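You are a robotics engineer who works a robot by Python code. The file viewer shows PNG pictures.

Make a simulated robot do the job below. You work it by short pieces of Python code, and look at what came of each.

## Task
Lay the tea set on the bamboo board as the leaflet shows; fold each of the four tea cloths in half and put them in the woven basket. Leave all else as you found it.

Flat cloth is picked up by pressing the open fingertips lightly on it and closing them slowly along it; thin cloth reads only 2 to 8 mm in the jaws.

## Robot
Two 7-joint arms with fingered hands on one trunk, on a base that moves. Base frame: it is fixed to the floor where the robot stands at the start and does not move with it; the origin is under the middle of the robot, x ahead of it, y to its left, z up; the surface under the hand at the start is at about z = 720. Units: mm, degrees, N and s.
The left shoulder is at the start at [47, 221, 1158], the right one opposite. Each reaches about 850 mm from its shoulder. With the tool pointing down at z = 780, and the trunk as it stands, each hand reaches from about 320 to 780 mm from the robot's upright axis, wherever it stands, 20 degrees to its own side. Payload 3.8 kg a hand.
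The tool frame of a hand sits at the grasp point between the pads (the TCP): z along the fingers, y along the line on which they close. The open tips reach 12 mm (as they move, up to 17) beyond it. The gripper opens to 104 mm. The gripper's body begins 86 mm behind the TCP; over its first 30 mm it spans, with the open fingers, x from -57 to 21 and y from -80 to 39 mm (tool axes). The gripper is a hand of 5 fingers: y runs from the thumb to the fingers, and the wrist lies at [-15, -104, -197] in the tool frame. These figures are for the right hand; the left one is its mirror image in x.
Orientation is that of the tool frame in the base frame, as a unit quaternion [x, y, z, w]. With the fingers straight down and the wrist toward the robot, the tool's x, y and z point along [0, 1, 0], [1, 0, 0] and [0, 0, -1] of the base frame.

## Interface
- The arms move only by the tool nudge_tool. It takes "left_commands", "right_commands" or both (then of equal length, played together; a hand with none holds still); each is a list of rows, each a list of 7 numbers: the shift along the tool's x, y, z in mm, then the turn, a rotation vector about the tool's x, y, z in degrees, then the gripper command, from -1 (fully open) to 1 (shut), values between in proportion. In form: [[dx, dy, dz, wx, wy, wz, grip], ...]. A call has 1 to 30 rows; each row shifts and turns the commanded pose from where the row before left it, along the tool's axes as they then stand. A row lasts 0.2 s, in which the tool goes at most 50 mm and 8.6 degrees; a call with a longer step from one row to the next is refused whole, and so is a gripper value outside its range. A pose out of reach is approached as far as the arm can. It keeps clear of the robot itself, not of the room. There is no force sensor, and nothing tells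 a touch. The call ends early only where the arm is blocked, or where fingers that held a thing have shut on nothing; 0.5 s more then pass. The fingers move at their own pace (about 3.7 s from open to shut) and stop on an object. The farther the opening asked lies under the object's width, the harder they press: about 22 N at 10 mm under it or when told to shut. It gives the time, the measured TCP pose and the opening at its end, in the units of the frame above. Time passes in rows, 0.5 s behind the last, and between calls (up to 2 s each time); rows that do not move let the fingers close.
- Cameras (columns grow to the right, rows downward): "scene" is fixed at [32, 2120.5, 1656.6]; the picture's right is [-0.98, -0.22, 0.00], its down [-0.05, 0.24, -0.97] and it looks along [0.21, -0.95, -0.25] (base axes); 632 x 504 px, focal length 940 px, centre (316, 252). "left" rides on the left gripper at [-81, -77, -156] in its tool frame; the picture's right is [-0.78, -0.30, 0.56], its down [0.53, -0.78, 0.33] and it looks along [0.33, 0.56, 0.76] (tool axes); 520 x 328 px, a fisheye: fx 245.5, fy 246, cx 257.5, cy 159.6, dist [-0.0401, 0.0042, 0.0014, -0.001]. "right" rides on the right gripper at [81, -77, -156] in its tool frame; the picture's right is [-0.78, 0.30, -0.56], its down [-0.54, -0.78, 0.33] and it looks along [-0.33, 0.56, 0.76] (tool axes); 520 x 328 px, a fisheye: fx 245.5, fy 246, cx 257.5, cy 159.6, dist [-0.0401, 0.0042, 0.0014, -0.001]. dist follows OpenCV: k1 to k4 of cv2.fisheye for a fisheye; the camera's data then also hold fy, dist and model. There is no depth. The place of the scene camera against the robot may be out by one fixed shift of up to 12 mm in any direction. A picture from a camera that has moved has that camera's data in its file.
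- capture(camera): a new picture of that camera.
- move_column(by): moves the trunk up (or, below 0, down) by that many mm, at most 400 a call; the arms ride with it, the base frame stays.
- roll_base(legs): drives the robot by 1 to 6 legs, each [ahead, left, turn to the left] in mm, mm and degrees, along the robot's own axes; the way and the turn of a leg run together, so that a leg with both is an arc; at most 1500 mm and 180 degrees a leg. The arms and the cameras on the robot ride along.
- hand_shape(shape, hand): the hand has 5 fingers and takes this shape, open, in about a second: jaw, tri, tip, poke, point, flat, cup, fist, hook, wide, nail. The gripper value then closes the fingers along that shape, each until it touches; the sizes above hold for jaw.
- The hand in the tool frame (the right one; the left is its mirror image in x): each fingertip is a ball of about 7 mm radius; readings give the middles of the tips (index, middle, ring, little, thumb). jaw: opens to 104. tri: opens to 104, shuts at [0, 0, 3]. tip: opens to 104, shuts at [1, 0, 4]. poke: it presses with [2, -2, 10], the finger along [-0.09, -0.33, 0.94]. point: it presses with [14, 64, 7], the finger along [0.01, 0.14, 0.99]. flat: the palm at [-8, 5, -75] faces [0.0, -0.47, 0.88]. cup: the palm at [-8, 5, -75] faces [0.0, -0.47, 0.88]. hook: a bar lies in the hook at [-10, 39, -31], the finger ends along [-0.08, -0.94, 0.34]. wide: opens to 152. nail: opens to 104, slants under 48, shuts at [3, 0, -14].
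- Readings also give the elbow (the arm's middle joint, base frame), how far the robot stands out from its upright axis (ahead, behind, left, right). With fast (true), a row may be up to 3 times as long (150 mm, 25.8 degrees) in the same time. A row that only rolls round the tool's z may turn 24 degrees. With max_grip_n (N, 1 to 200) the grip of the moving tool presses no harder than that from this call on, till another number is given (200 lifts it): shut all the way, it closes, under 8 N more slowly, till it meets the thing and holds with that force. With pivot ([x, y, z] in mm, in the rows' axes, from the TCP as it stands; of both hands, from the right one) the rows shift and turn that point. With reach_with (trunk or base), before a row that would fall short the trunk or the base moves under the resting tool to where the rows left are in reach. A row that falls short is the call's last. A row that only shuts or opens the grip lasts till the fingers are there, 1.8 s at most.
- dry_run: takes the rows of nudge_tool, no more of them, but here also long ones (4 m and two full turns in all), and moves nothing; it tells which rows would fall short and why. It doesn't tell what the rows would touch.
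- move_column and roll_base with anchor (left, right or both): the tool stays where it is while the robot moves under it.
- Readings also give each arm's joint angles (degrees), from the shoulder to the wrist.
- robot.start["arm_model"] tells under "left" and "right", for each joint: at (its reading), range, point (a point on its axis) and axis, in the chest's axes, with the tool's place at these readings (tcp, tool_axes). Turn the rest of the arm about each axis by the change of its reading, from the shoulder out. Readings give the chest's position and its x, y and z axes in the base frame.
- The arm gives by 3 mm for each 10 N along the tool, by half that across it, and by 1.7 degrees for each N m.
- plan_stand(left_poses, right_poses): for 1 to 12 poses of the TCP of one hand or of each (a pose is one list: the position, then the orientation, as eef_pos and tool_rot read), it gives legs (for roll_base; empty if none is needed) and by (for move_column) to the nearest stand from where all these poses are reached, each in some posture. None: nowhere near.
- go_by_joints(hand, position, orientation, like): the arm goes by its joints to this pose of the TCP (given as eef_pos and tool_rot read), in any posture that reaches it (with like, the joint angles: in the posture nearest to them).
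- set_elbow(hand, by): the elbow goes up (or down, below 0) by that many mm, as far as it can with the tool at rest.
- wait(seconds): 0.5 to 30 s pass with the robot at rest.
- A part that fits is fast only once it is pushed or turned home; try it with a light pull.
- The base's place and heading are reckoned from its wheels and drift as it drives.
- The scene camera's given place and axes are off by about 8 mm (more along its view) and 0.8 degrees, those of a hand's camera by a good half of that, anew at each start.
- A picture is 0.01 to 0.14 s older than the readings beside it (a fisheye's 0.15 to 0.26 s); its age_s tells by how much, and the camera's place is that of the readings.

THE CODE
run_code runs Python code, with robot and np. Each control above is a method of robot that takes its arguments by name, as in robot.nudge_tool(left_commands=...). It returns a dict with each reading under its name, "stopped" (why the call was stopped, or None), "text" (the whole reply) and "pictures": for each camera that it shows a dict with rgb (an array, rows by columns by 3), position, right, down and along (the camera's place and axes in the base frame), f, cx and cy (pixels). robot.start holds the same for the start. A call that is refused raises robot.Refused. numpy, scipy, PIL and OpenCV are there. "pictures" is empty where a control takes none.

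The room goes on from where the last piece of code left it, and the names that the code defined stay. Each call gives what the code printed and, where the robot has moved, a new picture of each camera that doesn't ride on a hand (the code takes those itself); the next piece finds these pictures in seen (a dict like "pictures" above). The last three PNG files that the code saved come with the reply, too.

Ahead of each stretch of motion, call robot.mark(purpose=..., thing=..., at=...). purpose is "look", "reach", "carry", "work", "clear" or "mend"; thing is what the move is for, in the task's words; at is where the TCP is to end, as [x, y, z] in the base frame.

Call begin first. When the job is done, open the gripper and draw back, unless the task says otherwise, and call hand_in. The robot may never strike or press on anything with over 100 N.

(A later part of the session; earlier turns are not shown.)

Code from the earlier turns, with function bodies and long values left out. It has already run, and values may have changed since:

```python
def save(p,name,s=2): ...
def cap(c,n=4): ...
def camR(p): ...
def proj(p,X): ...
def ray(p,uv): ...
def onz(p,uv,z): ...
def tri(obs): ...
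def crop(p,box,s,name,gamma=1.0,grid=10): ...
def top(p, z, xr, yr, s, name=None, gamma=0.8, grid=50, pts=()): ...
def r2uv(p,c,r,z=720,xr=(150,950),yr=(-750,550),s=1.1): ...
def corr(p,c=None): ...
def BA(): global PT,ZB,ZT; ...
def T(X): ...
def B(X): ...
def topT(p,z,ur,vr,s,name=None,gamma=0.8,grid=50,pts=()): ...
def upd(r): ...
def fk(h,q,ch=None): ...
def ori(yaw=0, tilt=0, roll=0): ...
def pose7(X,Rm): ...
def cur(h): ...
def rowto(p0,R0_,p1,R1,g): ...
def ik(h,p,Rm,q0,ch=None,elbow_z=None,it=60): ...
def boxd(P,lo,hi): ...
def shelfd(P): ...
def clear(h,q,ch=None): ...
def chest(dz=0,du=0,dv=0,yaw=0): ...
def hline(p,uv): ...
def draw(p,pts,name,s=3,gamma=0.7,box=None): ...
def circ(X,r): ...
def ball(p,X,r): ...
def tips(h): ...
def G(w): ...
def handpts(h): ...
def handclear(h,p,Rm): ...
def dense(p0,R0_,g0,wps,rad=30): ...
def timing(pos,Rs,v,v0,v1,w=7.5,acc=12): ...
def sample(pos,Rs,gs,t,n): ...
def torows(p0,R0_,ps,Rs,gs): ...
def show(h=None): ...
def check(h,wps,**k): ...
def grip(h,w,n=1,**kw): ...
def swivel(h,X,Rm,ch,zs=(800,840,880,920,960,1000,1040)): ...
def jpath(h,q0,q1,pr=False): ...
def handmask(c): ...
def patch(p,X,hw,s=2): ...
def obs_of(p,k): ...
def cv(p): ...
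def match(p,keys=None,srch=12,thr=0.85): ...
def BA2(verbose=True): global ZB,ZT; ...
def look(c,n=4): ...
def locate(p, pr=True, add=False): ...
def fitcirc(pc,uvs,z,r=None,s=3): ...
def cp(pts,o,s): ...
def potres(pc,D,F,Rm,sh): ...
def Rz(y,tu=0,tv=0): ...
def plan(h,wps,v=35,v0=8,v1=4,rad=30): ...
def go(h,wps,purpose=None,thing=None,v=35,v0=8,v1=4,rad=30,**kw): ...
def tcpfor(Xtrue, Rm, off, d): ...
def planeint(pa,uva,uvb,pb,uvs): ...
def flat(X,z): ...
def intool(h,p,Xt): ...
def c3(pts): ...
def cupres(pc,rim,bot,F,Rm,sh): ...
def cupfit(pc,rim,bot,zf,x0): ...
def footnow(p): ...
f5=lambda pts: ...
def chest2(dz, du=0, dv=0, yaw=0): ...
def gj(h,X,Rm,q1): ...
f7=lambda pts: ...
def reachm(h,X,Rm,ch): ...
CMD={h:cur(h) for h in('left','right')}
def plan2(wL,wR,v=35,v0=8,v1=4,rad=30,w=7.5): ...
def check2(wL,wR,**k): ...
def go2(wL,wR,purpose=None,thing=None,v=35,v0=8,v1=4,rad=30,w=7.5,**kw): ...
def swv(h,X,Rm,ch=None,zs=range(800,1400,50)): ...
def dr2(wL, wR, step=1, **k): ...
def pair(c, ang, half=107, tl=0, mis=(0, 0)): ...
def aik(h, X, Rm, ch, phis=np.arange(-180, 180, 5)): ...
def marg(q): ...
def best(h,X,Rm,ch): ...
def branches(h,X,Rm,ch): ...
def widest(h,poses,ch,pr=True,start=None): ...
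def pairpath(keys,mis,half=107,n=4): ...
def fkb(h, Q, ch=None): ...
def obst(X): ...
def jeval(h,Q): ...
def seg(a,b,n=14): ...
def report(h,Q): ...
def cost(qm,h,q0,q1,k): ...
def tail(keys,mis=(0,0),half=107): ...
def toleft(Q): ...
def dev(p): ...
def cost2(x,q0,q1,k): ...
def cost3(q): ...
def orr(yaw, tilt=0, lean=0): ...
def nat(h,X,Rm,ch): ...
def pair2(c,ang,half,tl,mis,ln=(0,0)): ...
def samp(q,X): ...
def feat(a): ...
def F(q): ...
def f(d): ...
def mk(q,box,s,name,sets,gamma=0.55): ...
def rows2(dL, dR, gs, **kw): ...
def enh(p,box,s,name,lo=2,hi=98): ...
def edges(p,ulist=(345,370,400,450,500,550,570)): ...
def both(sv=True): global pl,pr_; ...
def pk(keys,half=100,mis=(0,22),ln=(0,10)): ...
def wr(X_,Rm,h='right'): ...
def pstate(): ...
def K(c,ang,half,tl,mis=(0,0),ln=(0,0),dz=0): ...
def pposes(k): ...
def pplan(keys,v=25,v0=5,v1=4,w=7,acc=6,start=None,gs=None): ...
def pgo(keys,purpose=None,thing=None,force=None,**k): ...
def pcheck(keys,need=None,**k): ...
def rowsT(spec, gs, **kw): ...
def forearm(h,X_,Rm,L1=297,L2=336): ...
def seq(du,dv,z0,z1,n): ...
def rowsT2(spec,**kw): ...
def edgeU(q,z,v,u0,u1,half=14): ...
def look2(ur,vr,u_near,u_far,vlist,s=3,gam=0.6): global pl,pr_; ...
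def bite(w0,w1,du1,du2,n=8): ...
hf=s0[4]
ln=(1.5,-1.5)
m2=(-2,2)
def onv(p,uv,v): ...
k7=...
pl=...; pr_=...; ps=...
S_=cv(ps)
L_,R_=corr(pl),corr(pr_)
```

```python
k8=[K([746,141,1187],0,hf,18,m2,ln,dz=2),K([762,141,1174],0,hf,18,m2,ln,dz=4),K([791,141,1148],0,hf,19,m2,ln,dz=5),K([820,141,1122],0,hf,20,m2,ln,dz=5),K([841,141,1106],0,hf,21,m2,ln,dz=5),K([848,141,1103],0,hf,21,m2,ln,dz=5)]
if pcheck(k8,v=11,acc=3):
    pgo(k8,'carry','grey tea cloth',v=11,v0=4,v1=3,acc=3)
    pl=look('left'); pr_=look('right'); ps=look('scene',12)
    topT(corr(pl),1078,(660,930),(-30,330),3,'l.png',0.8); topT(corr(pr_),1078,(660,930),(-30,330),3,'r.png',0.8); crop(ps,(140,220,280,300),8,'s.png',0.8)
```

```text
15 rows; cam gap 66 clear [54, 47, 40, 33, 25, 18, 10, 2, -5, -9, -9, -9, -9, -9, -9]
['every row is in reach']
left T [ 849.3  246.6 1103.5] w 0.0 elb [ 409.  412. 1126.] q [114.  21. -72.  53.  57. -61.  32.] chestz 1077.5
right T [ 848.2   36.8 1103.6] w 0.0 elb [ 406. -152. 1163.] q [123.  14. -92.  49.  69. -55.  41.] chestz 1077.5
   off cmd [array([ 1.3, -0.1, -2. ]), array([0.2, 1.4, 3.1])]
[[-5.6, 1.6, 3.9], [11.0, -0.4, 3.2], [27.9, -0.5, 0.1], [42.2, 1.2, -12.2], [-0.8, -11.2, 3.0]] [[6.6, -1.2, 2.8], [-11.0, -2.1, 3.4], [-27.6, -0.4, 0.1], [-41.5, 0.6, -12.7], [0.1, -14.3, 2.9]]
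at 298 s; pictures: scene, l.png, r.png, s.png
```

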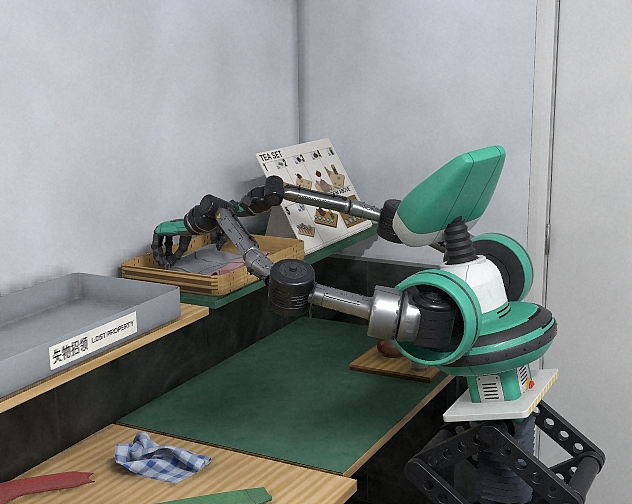

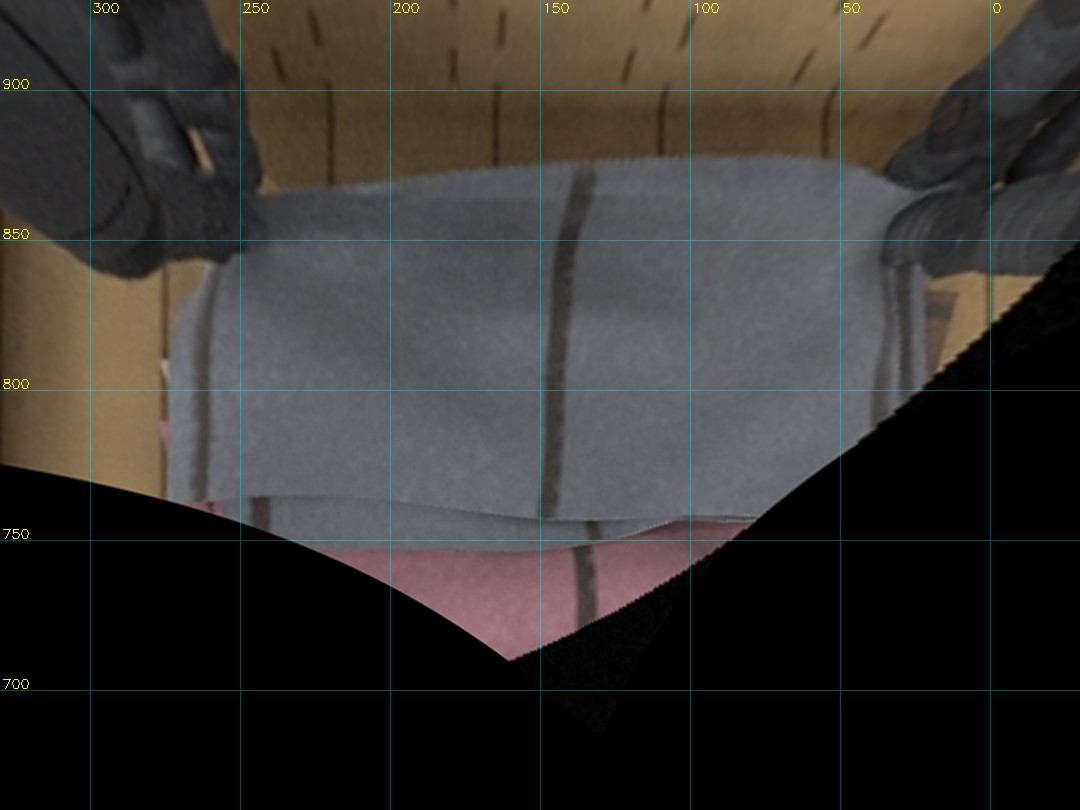

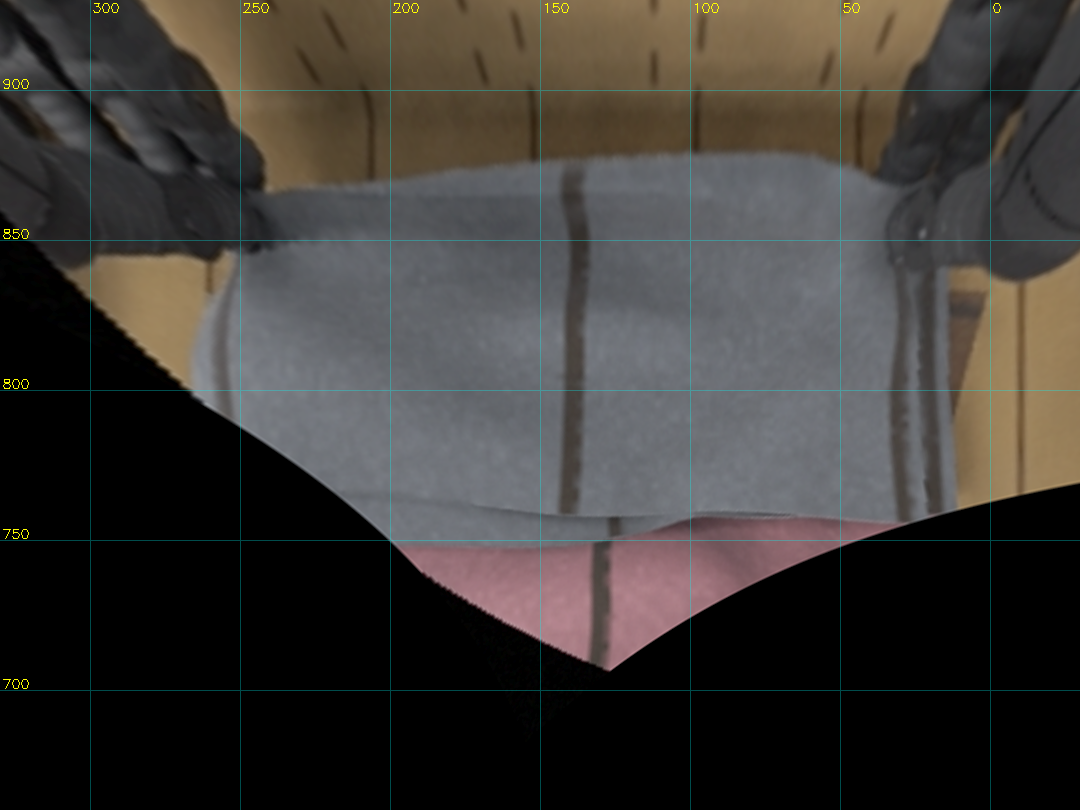

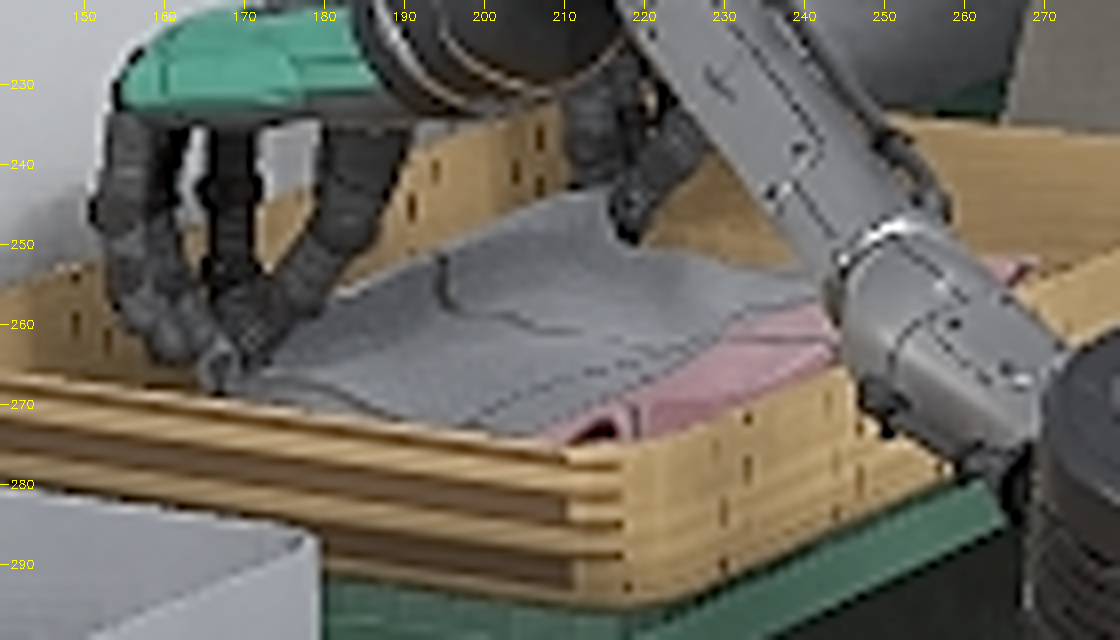

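```python
import inspect
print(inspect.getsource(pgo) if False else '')
pstate()
print(hf,m2,ln)
rel=[K([846,141,1106],0,hf,20,m2,ln,dz=5),K([844,141,1113],0,hf,18,m2,ln,dz=5),K([840,141,1126],0,hf,16,m2,ln,dz=5)]
print(pcheck(rel,v=2.4,gs=[G(16),G(36),G(56)]))
back=[K([800,141,1170],0,hf,14,m2,ln,dz=3),K([700,141,1200],0,hf,10,m2,ln,dz=0)]
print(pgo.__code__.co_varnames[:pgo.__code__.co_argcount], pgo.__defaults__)
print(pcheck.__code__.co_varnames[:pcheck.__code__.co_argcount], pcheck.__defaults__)
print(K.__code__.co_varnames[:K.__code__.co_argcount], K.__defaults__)
```

```text
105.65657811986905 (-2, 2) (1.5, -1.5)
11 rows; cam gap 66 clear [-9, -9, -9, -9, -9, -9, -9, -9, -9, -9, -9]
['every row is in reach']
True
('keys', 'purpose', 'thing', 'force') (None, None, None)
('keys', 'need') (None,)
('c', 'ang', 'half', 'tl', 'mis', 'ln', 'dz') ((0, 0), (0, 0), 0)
at 298 s; pictures: scene
```

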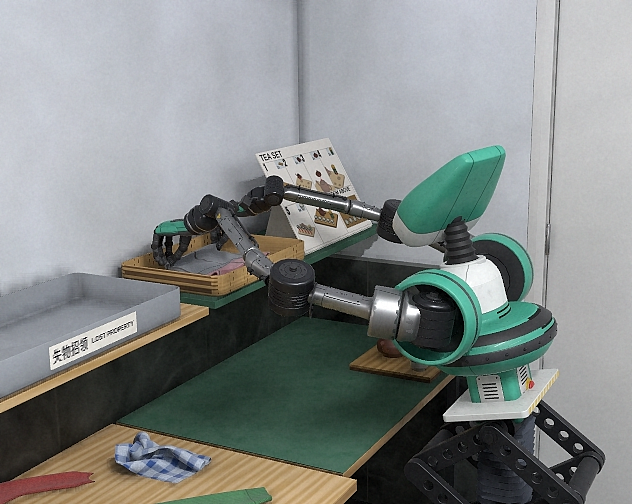

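```python
r=pgo(rel,'clear','grey tea cloth',v=2.4,v0=2,v1=2,w=1.4,gs=[G(16),G(36),G(56)])
pstate()
pl=look('left',1); pr=look('right',1)
```

```text
left T [ 841.1  247.5 1126.8] w 53.6 elb [ 410.  386. 1148.] q [118.  16. -70.  43.  62. -67.  25.] chestz 1077.5
right T [ 839.9   36.8 1126.3] w 53.6 elb [ 405. -122. 1174.] q [124.   8. -88.  37.  75. -61.  31.] chestz 1077.5
   off cmd [array([ 1.1,  0.8, -1.7]), array([-0.1,  1.5,  2.8])]
[[-6.7, 34.6, 4.2], [11.3, 34.6, 3.5], [28.2, 35.7, -0.4], [42.4, 36.7, -12.4], [-0.5, -36.3, 3.0]] [[6.2, 35.1, 3.8], [-11.0, 35.2, 3.9], [-28.1, 35.5, -0.3], [-42.7, 38.0, -11.9], [-0.3, -35.6, 3.1]]
at 301 s; pictures: scene
```

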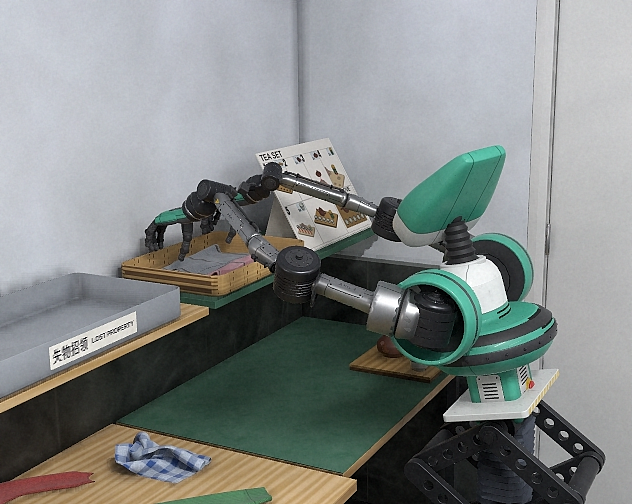

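```python
from PIL import Image
print(type(pl), pl.keys() if hasattr(pl,'keys') else '')
a=np.concatenate([pl['rgb'],pr['rgb']],axis=0)
Image.fromarray(a).resize((1040,1312),Image.LANCZOS).save('hands.png')
crop(seen['scene'],(110,190,310,310),5,'sc.png',0.9)
```

```text
<class 'dict'> dict_keys(['position', 'right', 'down', 'along', 'f', 'cx', 'cy', 'fy', 'dist', 'model', 'age_s', 'rgb', 'cam', 'tcp', 'R'])
at 301 s; pictures: hands.png, sc.png
```

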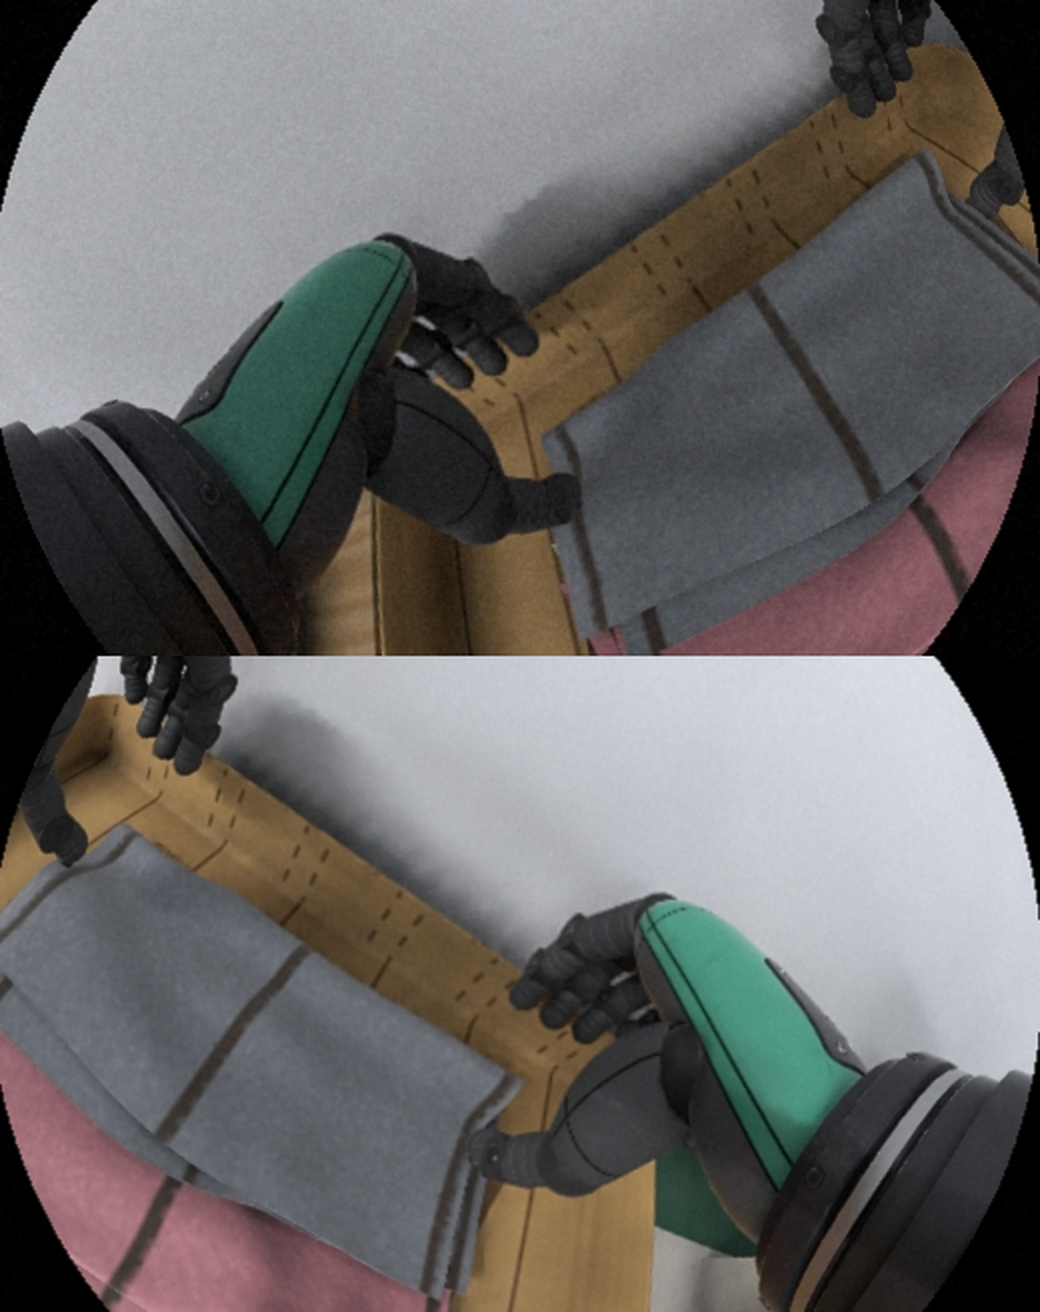

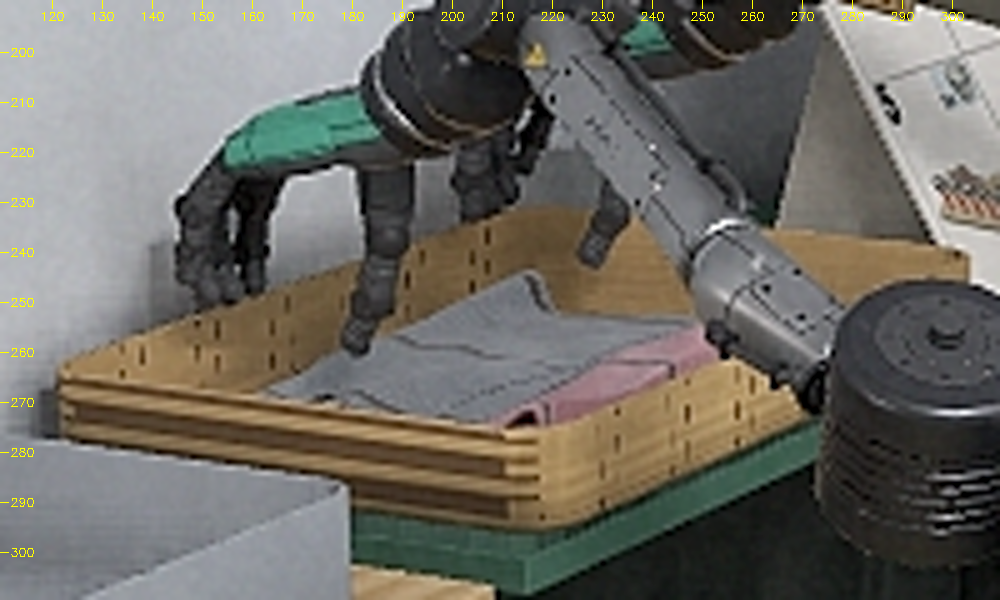

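```python
back=[K([805,141,1165],0,hf+4,14,m2,ln,dz=3),K([720,141,1195],0,hf+15,12,(0,0),(0,0),dz=0)]
print(pcheck(back,v=18,gs=[G(80),-1]))
```

```text
11 rows; cam gap 67 clear [-3, 8, 21, 32, 41, 50, 56, 61, 64, 65, 66]
['every row is in reach']
True
at 301 s; pictures: scene
```

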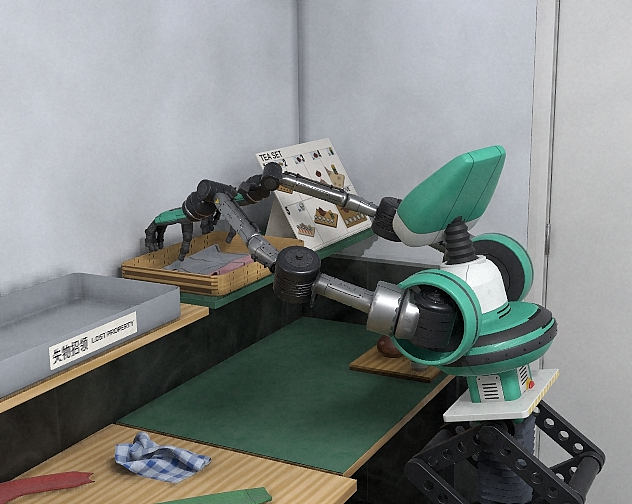

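```python
back=[K([805,141,1165],0,hf+4,14,m2,ln,dz=3),K([720,141,1192],0,hf+15,12,(0,0),(0,0),dz=0),K([580,141,1195],0,hf+30,12,(0,0),(0,0),dz=0)]
ok=pcheck(back,v=26,gs=[G(80),-1,-1])
if ok:
    r=pgo(back,'clear','grey tea cloth',v=26,gs=[G(80),-1,-1])
    pstate()
    pl=look('left',1); pr=look('right',1)
    a=np.concatenate([pl['rgb'],pr['rgb']],axis=0)
    Image.fromarray(a).resize((1040,1312),Image.LANCZOS).save('hands.png')
    topT(corr(pl),1078,(620,930),(-80,360),2.5,'tl.png',0.8)
    topT(corr(pr),1078,(620,930),(-80,360),2.5,'tr.png',0.8)
```

```text
15 rows; cam gap 67 clear [-3, 9, 25, 39, 50, 59, 63, 64, 68, 78, 90, 90, 90, 90, 90]
['every row is in reach']
left T [ 581.1  278.7 1193.1] w 96.5 elb [ 332.  530. 1159.] q [ 124.   47.  -62.  105.   74. -101.   51.] chestz 1077.6
right T [ 578.8    6.9 1196.5] w 96.5 elb [ 315. -278. 1222.] q [143.  41. -83. 102.  83. -91.  60.] chestz 1077.6
   off cmd [array([ 1.1,  2. , -1.9]), array([-1.2,  1.6,  1.5])]
[[-6.1, 54.7, 3.5], [10.8, 59.1, 3.6], [28.2, 59.1, 0.0], [43.2, 54.1, -17.5], [0.0, -59.8, 0.5]] [[5.8, 58.7, 3.3], [-10.8, 59.3, 4.3], [-27.0, 60.6, -0.2], [-43.3, 56.7, -19.0], [-0.7, -59.1, 2.2]]
at 305 s; pictures: scene, hands.png, tl.png, tr.png
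```

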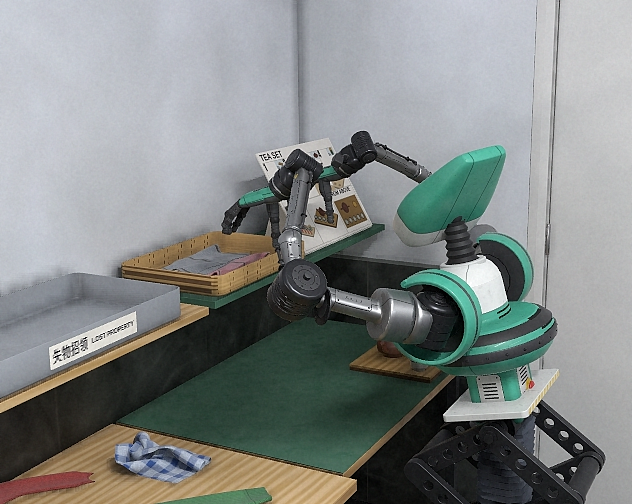

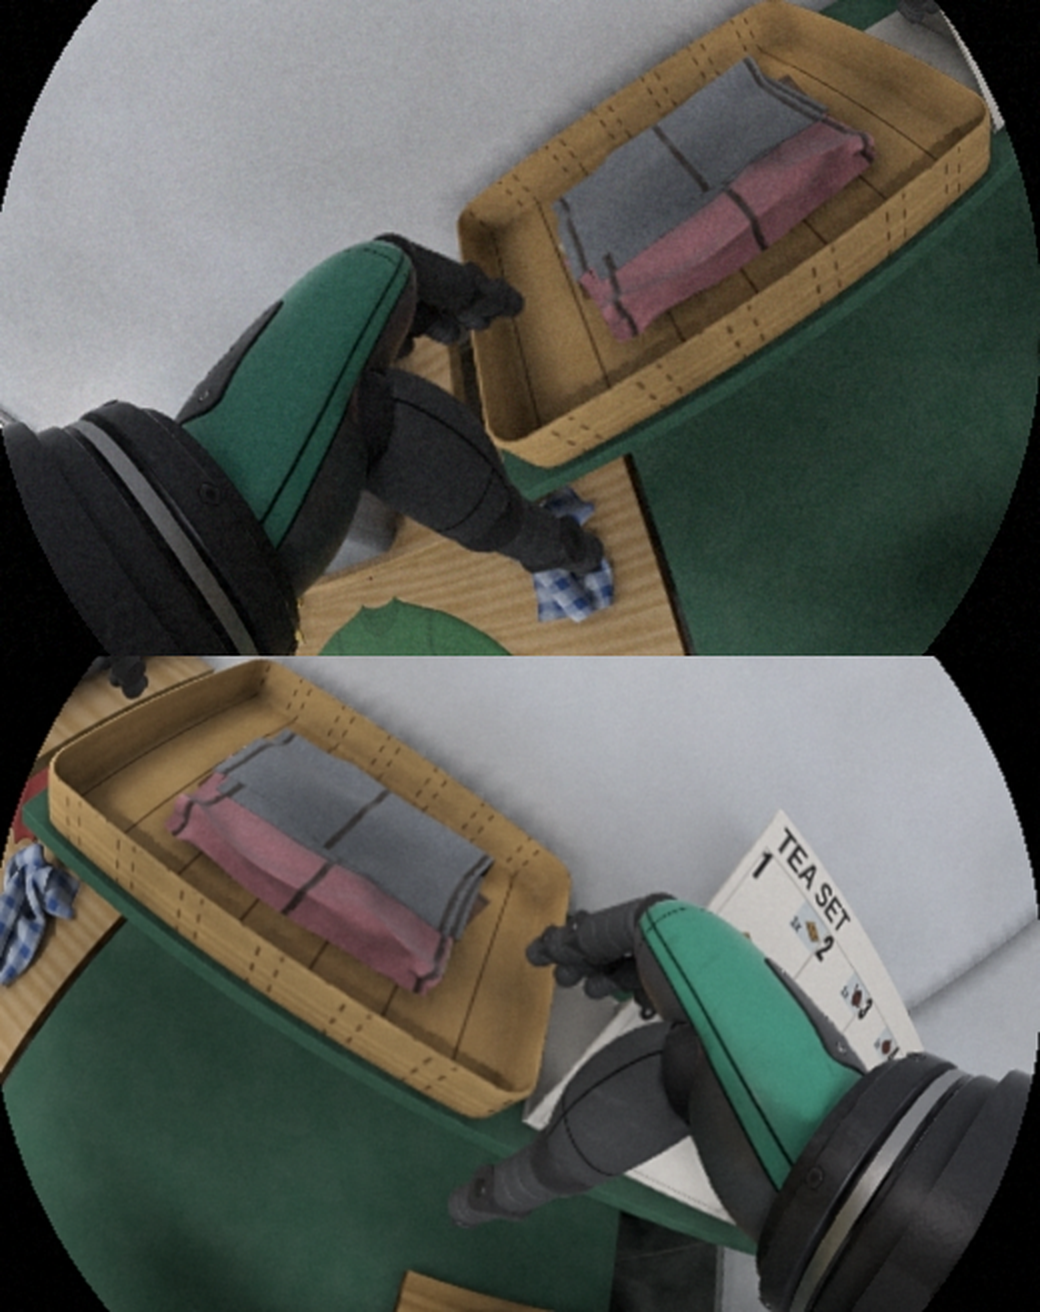

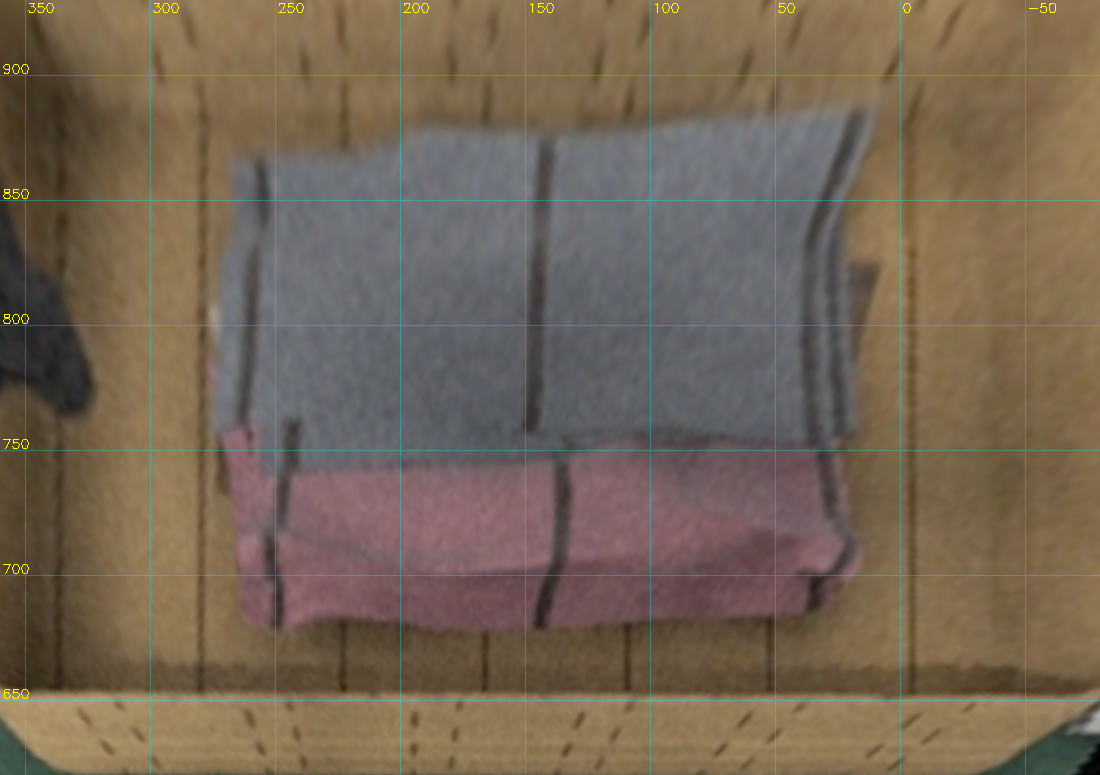

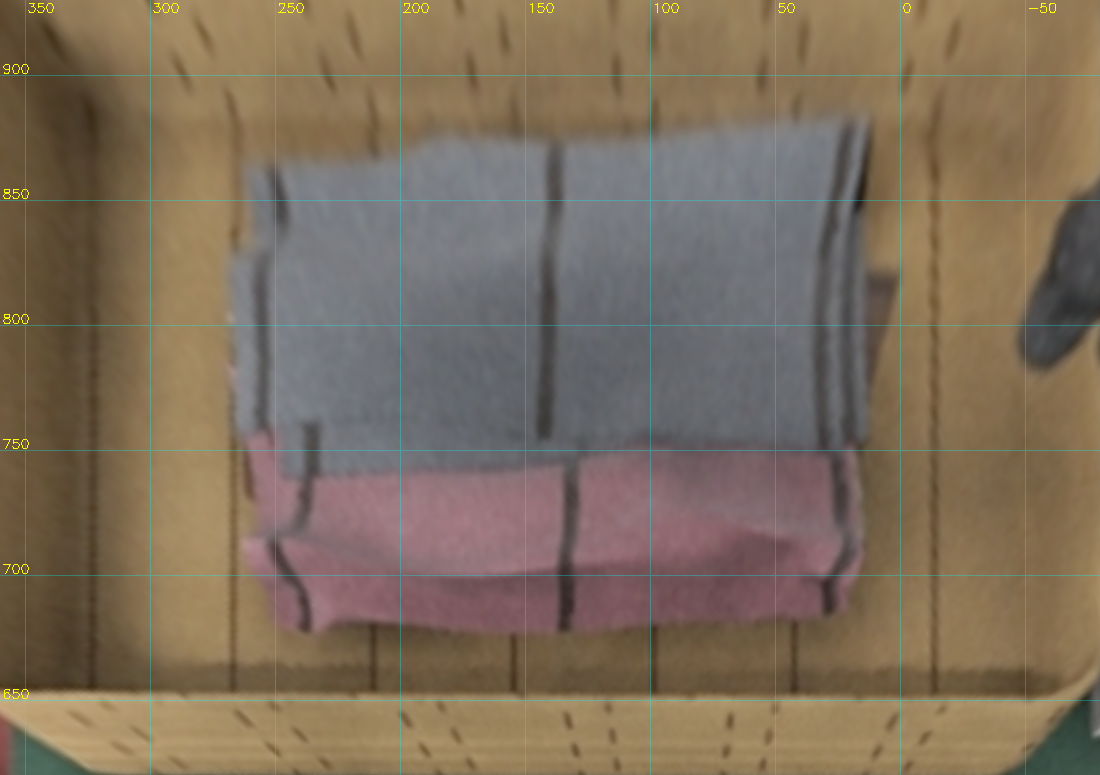

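```python
s0=robot.start['pictures']['scene']['rgb']
c=robot.capture(camera='scene')['pictures']['scene']
s1=c['rgb']
Image.fromarray(np.concatenate([s0,s1],axis=1)).resize((1896,756),Image.LANCZOS).save('cmp.png')
crop(c,(335,315,465,395),8,'tea.png',0.75)
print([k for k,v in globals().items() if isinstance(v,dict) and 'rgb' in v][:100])
```

```text
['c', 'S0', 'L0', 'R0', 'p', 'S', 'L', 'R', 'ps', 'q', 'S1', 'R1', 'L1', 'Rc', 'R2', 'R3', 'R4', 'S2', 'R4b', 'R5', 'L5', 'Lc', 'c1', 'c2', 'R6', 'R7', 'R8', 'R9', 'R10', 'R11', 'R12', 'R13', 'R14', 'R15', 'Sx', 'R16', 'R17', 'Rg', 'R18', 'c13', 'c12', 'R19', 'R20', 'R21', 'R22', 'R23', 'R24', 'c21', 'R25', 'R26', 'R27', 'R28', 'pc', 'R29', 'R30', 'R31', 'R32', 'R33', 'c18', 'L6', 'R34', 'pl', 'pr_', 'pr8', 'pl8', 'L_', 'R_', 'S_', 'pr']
at 307 s; pictures: cmp.png, tea.png
```

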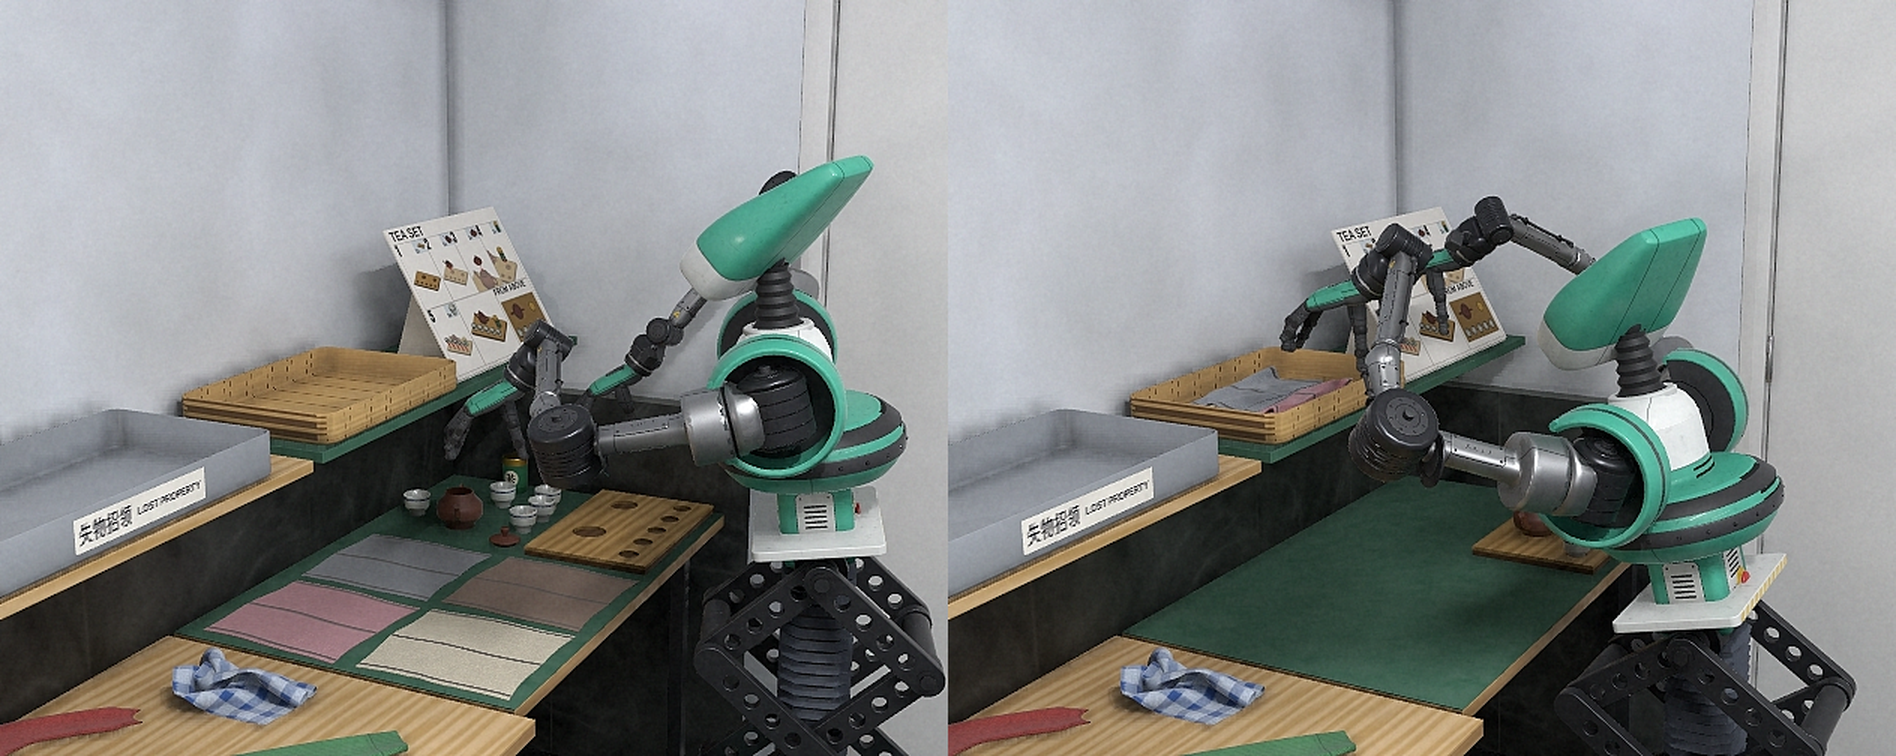

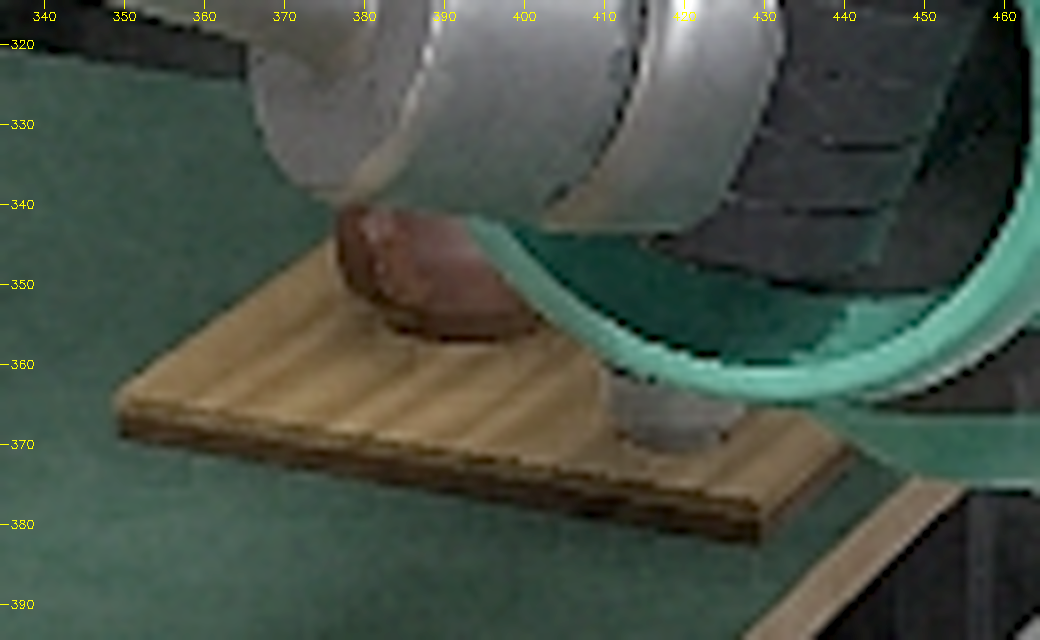

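```python
ims=[]
for k in ['R_','L_','pr_','pr8','pl8','R34']:
    p_=globals()[k]; print(k,p_['rgb'].shape,np.round(p_['position']))
    ims.append(p_['rgb'])
rows=[np.concatenate(ims[i:i+3],axis=1) for i in (0,3)]
Image.fromarray(np.concatenate(rows,axis=0)).save('old.png')
Image.fromarray(S_['rgb']).save('olds.png')
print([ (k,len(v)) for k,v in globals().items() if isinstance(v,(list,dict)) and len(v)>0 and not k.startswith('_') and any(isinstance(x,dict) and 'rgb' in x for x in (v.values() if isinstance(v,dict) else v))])
```

```text
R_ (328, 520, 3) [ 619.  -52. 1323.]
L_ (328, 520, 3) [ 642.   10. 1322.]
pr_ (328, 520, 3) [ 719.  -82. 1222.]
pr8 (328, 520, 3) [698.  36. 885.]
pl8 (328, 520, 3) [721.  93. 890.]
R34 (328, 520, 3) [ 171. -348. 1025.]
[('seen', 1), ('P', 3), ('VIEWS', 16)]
at 307 s; pictures: old.png, olds.png
```

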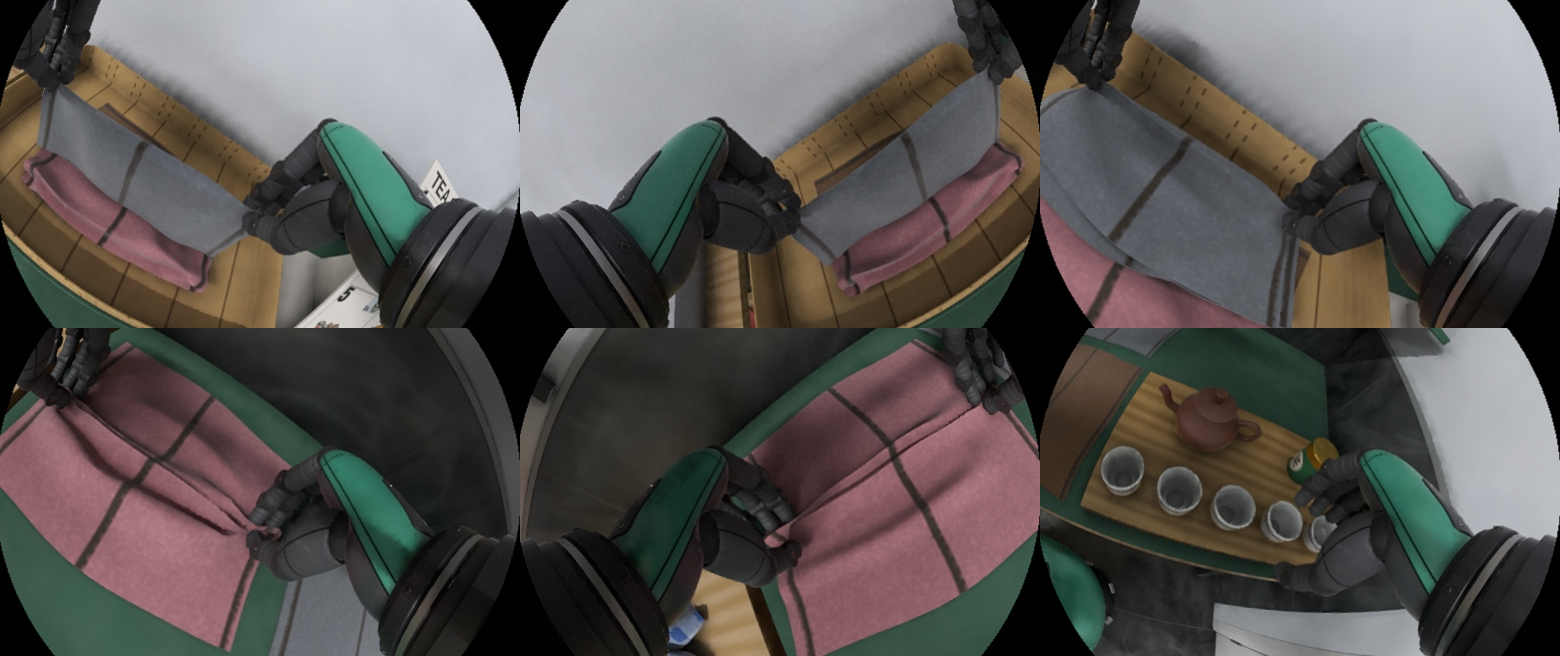

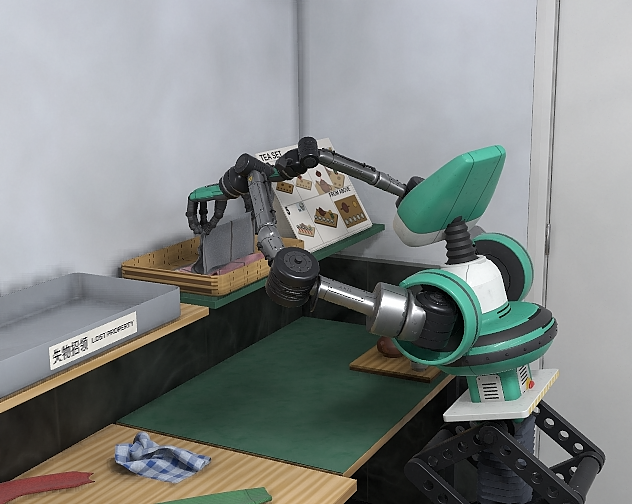

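```python
Pm=B([580,141,1295]) if callable(B) else None
print(Pm)
robot.mark(purpose='look',thing='tea set on the bamboo board',at=[float(x) for x in B([579,7,1296])])
r=robot.move_column(by=100)
print(r['stopped']); print(r['text'][:600])
cs=[robot.capture(camera='scene')['pictures']['scene'] for _ in range(4)]
c=dict(cs[0]); c['rgb']=np.mean([x['rgb'].astype(float) for x in cs],axis=0).astype(np.uint8)
crop(c,(335,295,495,395),7,'tea.png',0.7)
crop(c,(110,215,320,315),5,'bask.png',0.9)
```

```text
[ 596.7  -16.  1295. ]
None
t: 309.2
left_eef_pos: [635.3, 116.6, 1292.0]
left_tool_rot: [0.792, 0.603, 0.058, 0.083]
left_grip_width: 95.8
left_shape: jaw
left_fingertips: [[-6.5, 59.0, 3.2], [10.8, 59.1, 3.6], [28.2, 59.1, 0.0], [43.7, 55.8, -17.5], [0.0, -59.8, 0.5]]
left_joint angles: [98.7, 35.3, -40.8, 99.3, 55.2, -109.8, 41.7]
left_elbow: [461.2, 377.8, 1212.0]
right_eef_pos: [562.1, -145.9, 1295.2]
right_tool_rot: [0.791, 0.603, 0.063, 0.083]
right_grip_width: 96.5
right_shape: jaw
right_fingertips: [[5.8, 58.7, 3.3], [-10.8, 59.3, 4.3], [-27.0, 60.6, -0.2], [-43.3, 56.7, -19.0], [-0.7, -59.1, 2.2]]
right_joint a
at 311 s; pictures: scene, tea.png, bask.png
```

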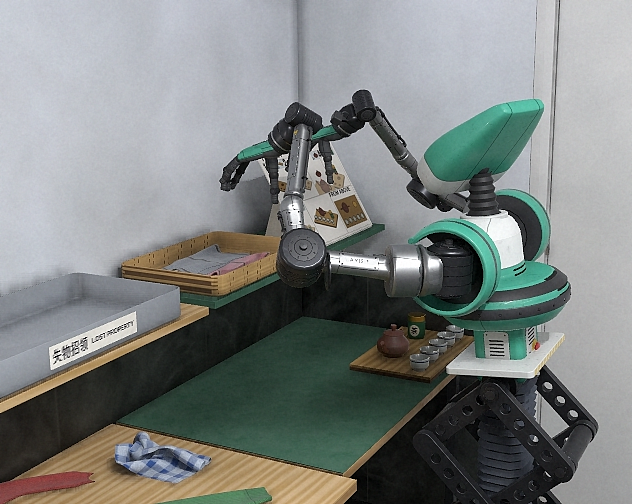

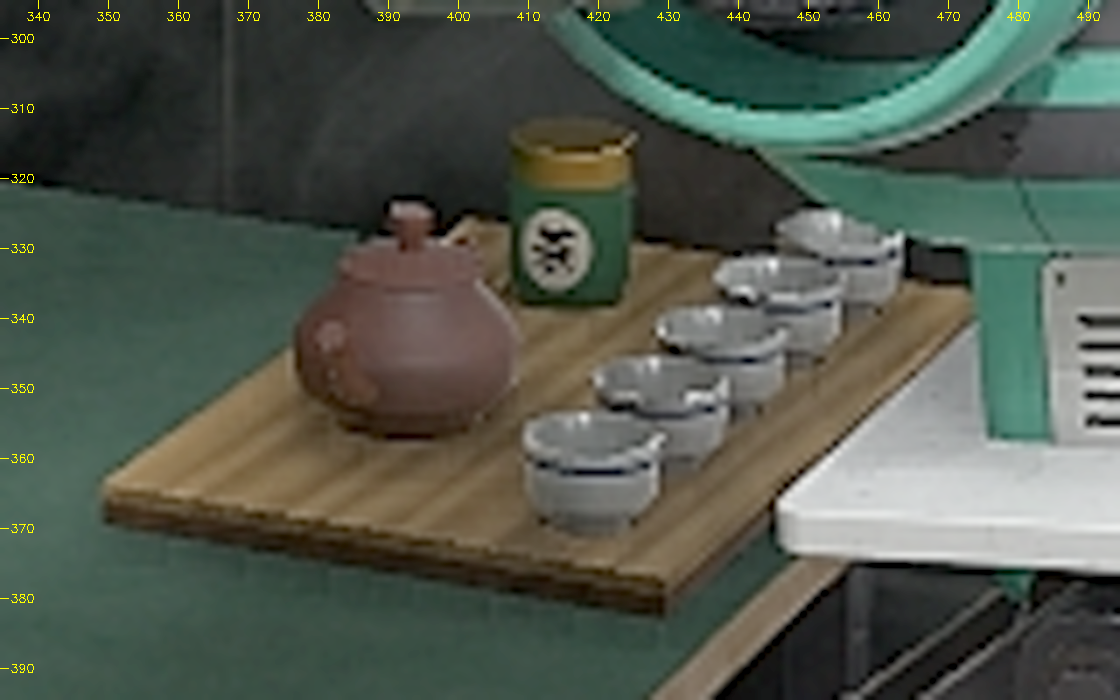

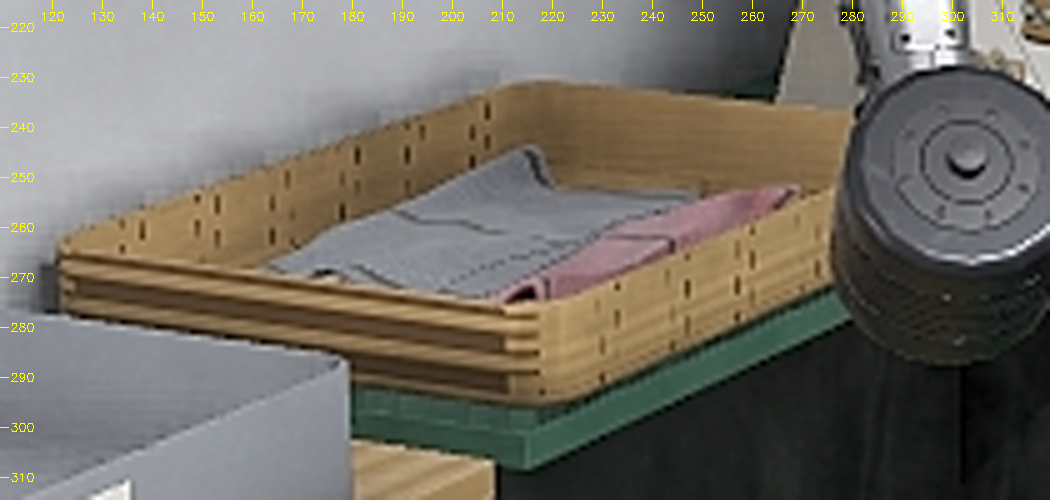

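Request:
hand_in()

```text
Handed in.
```

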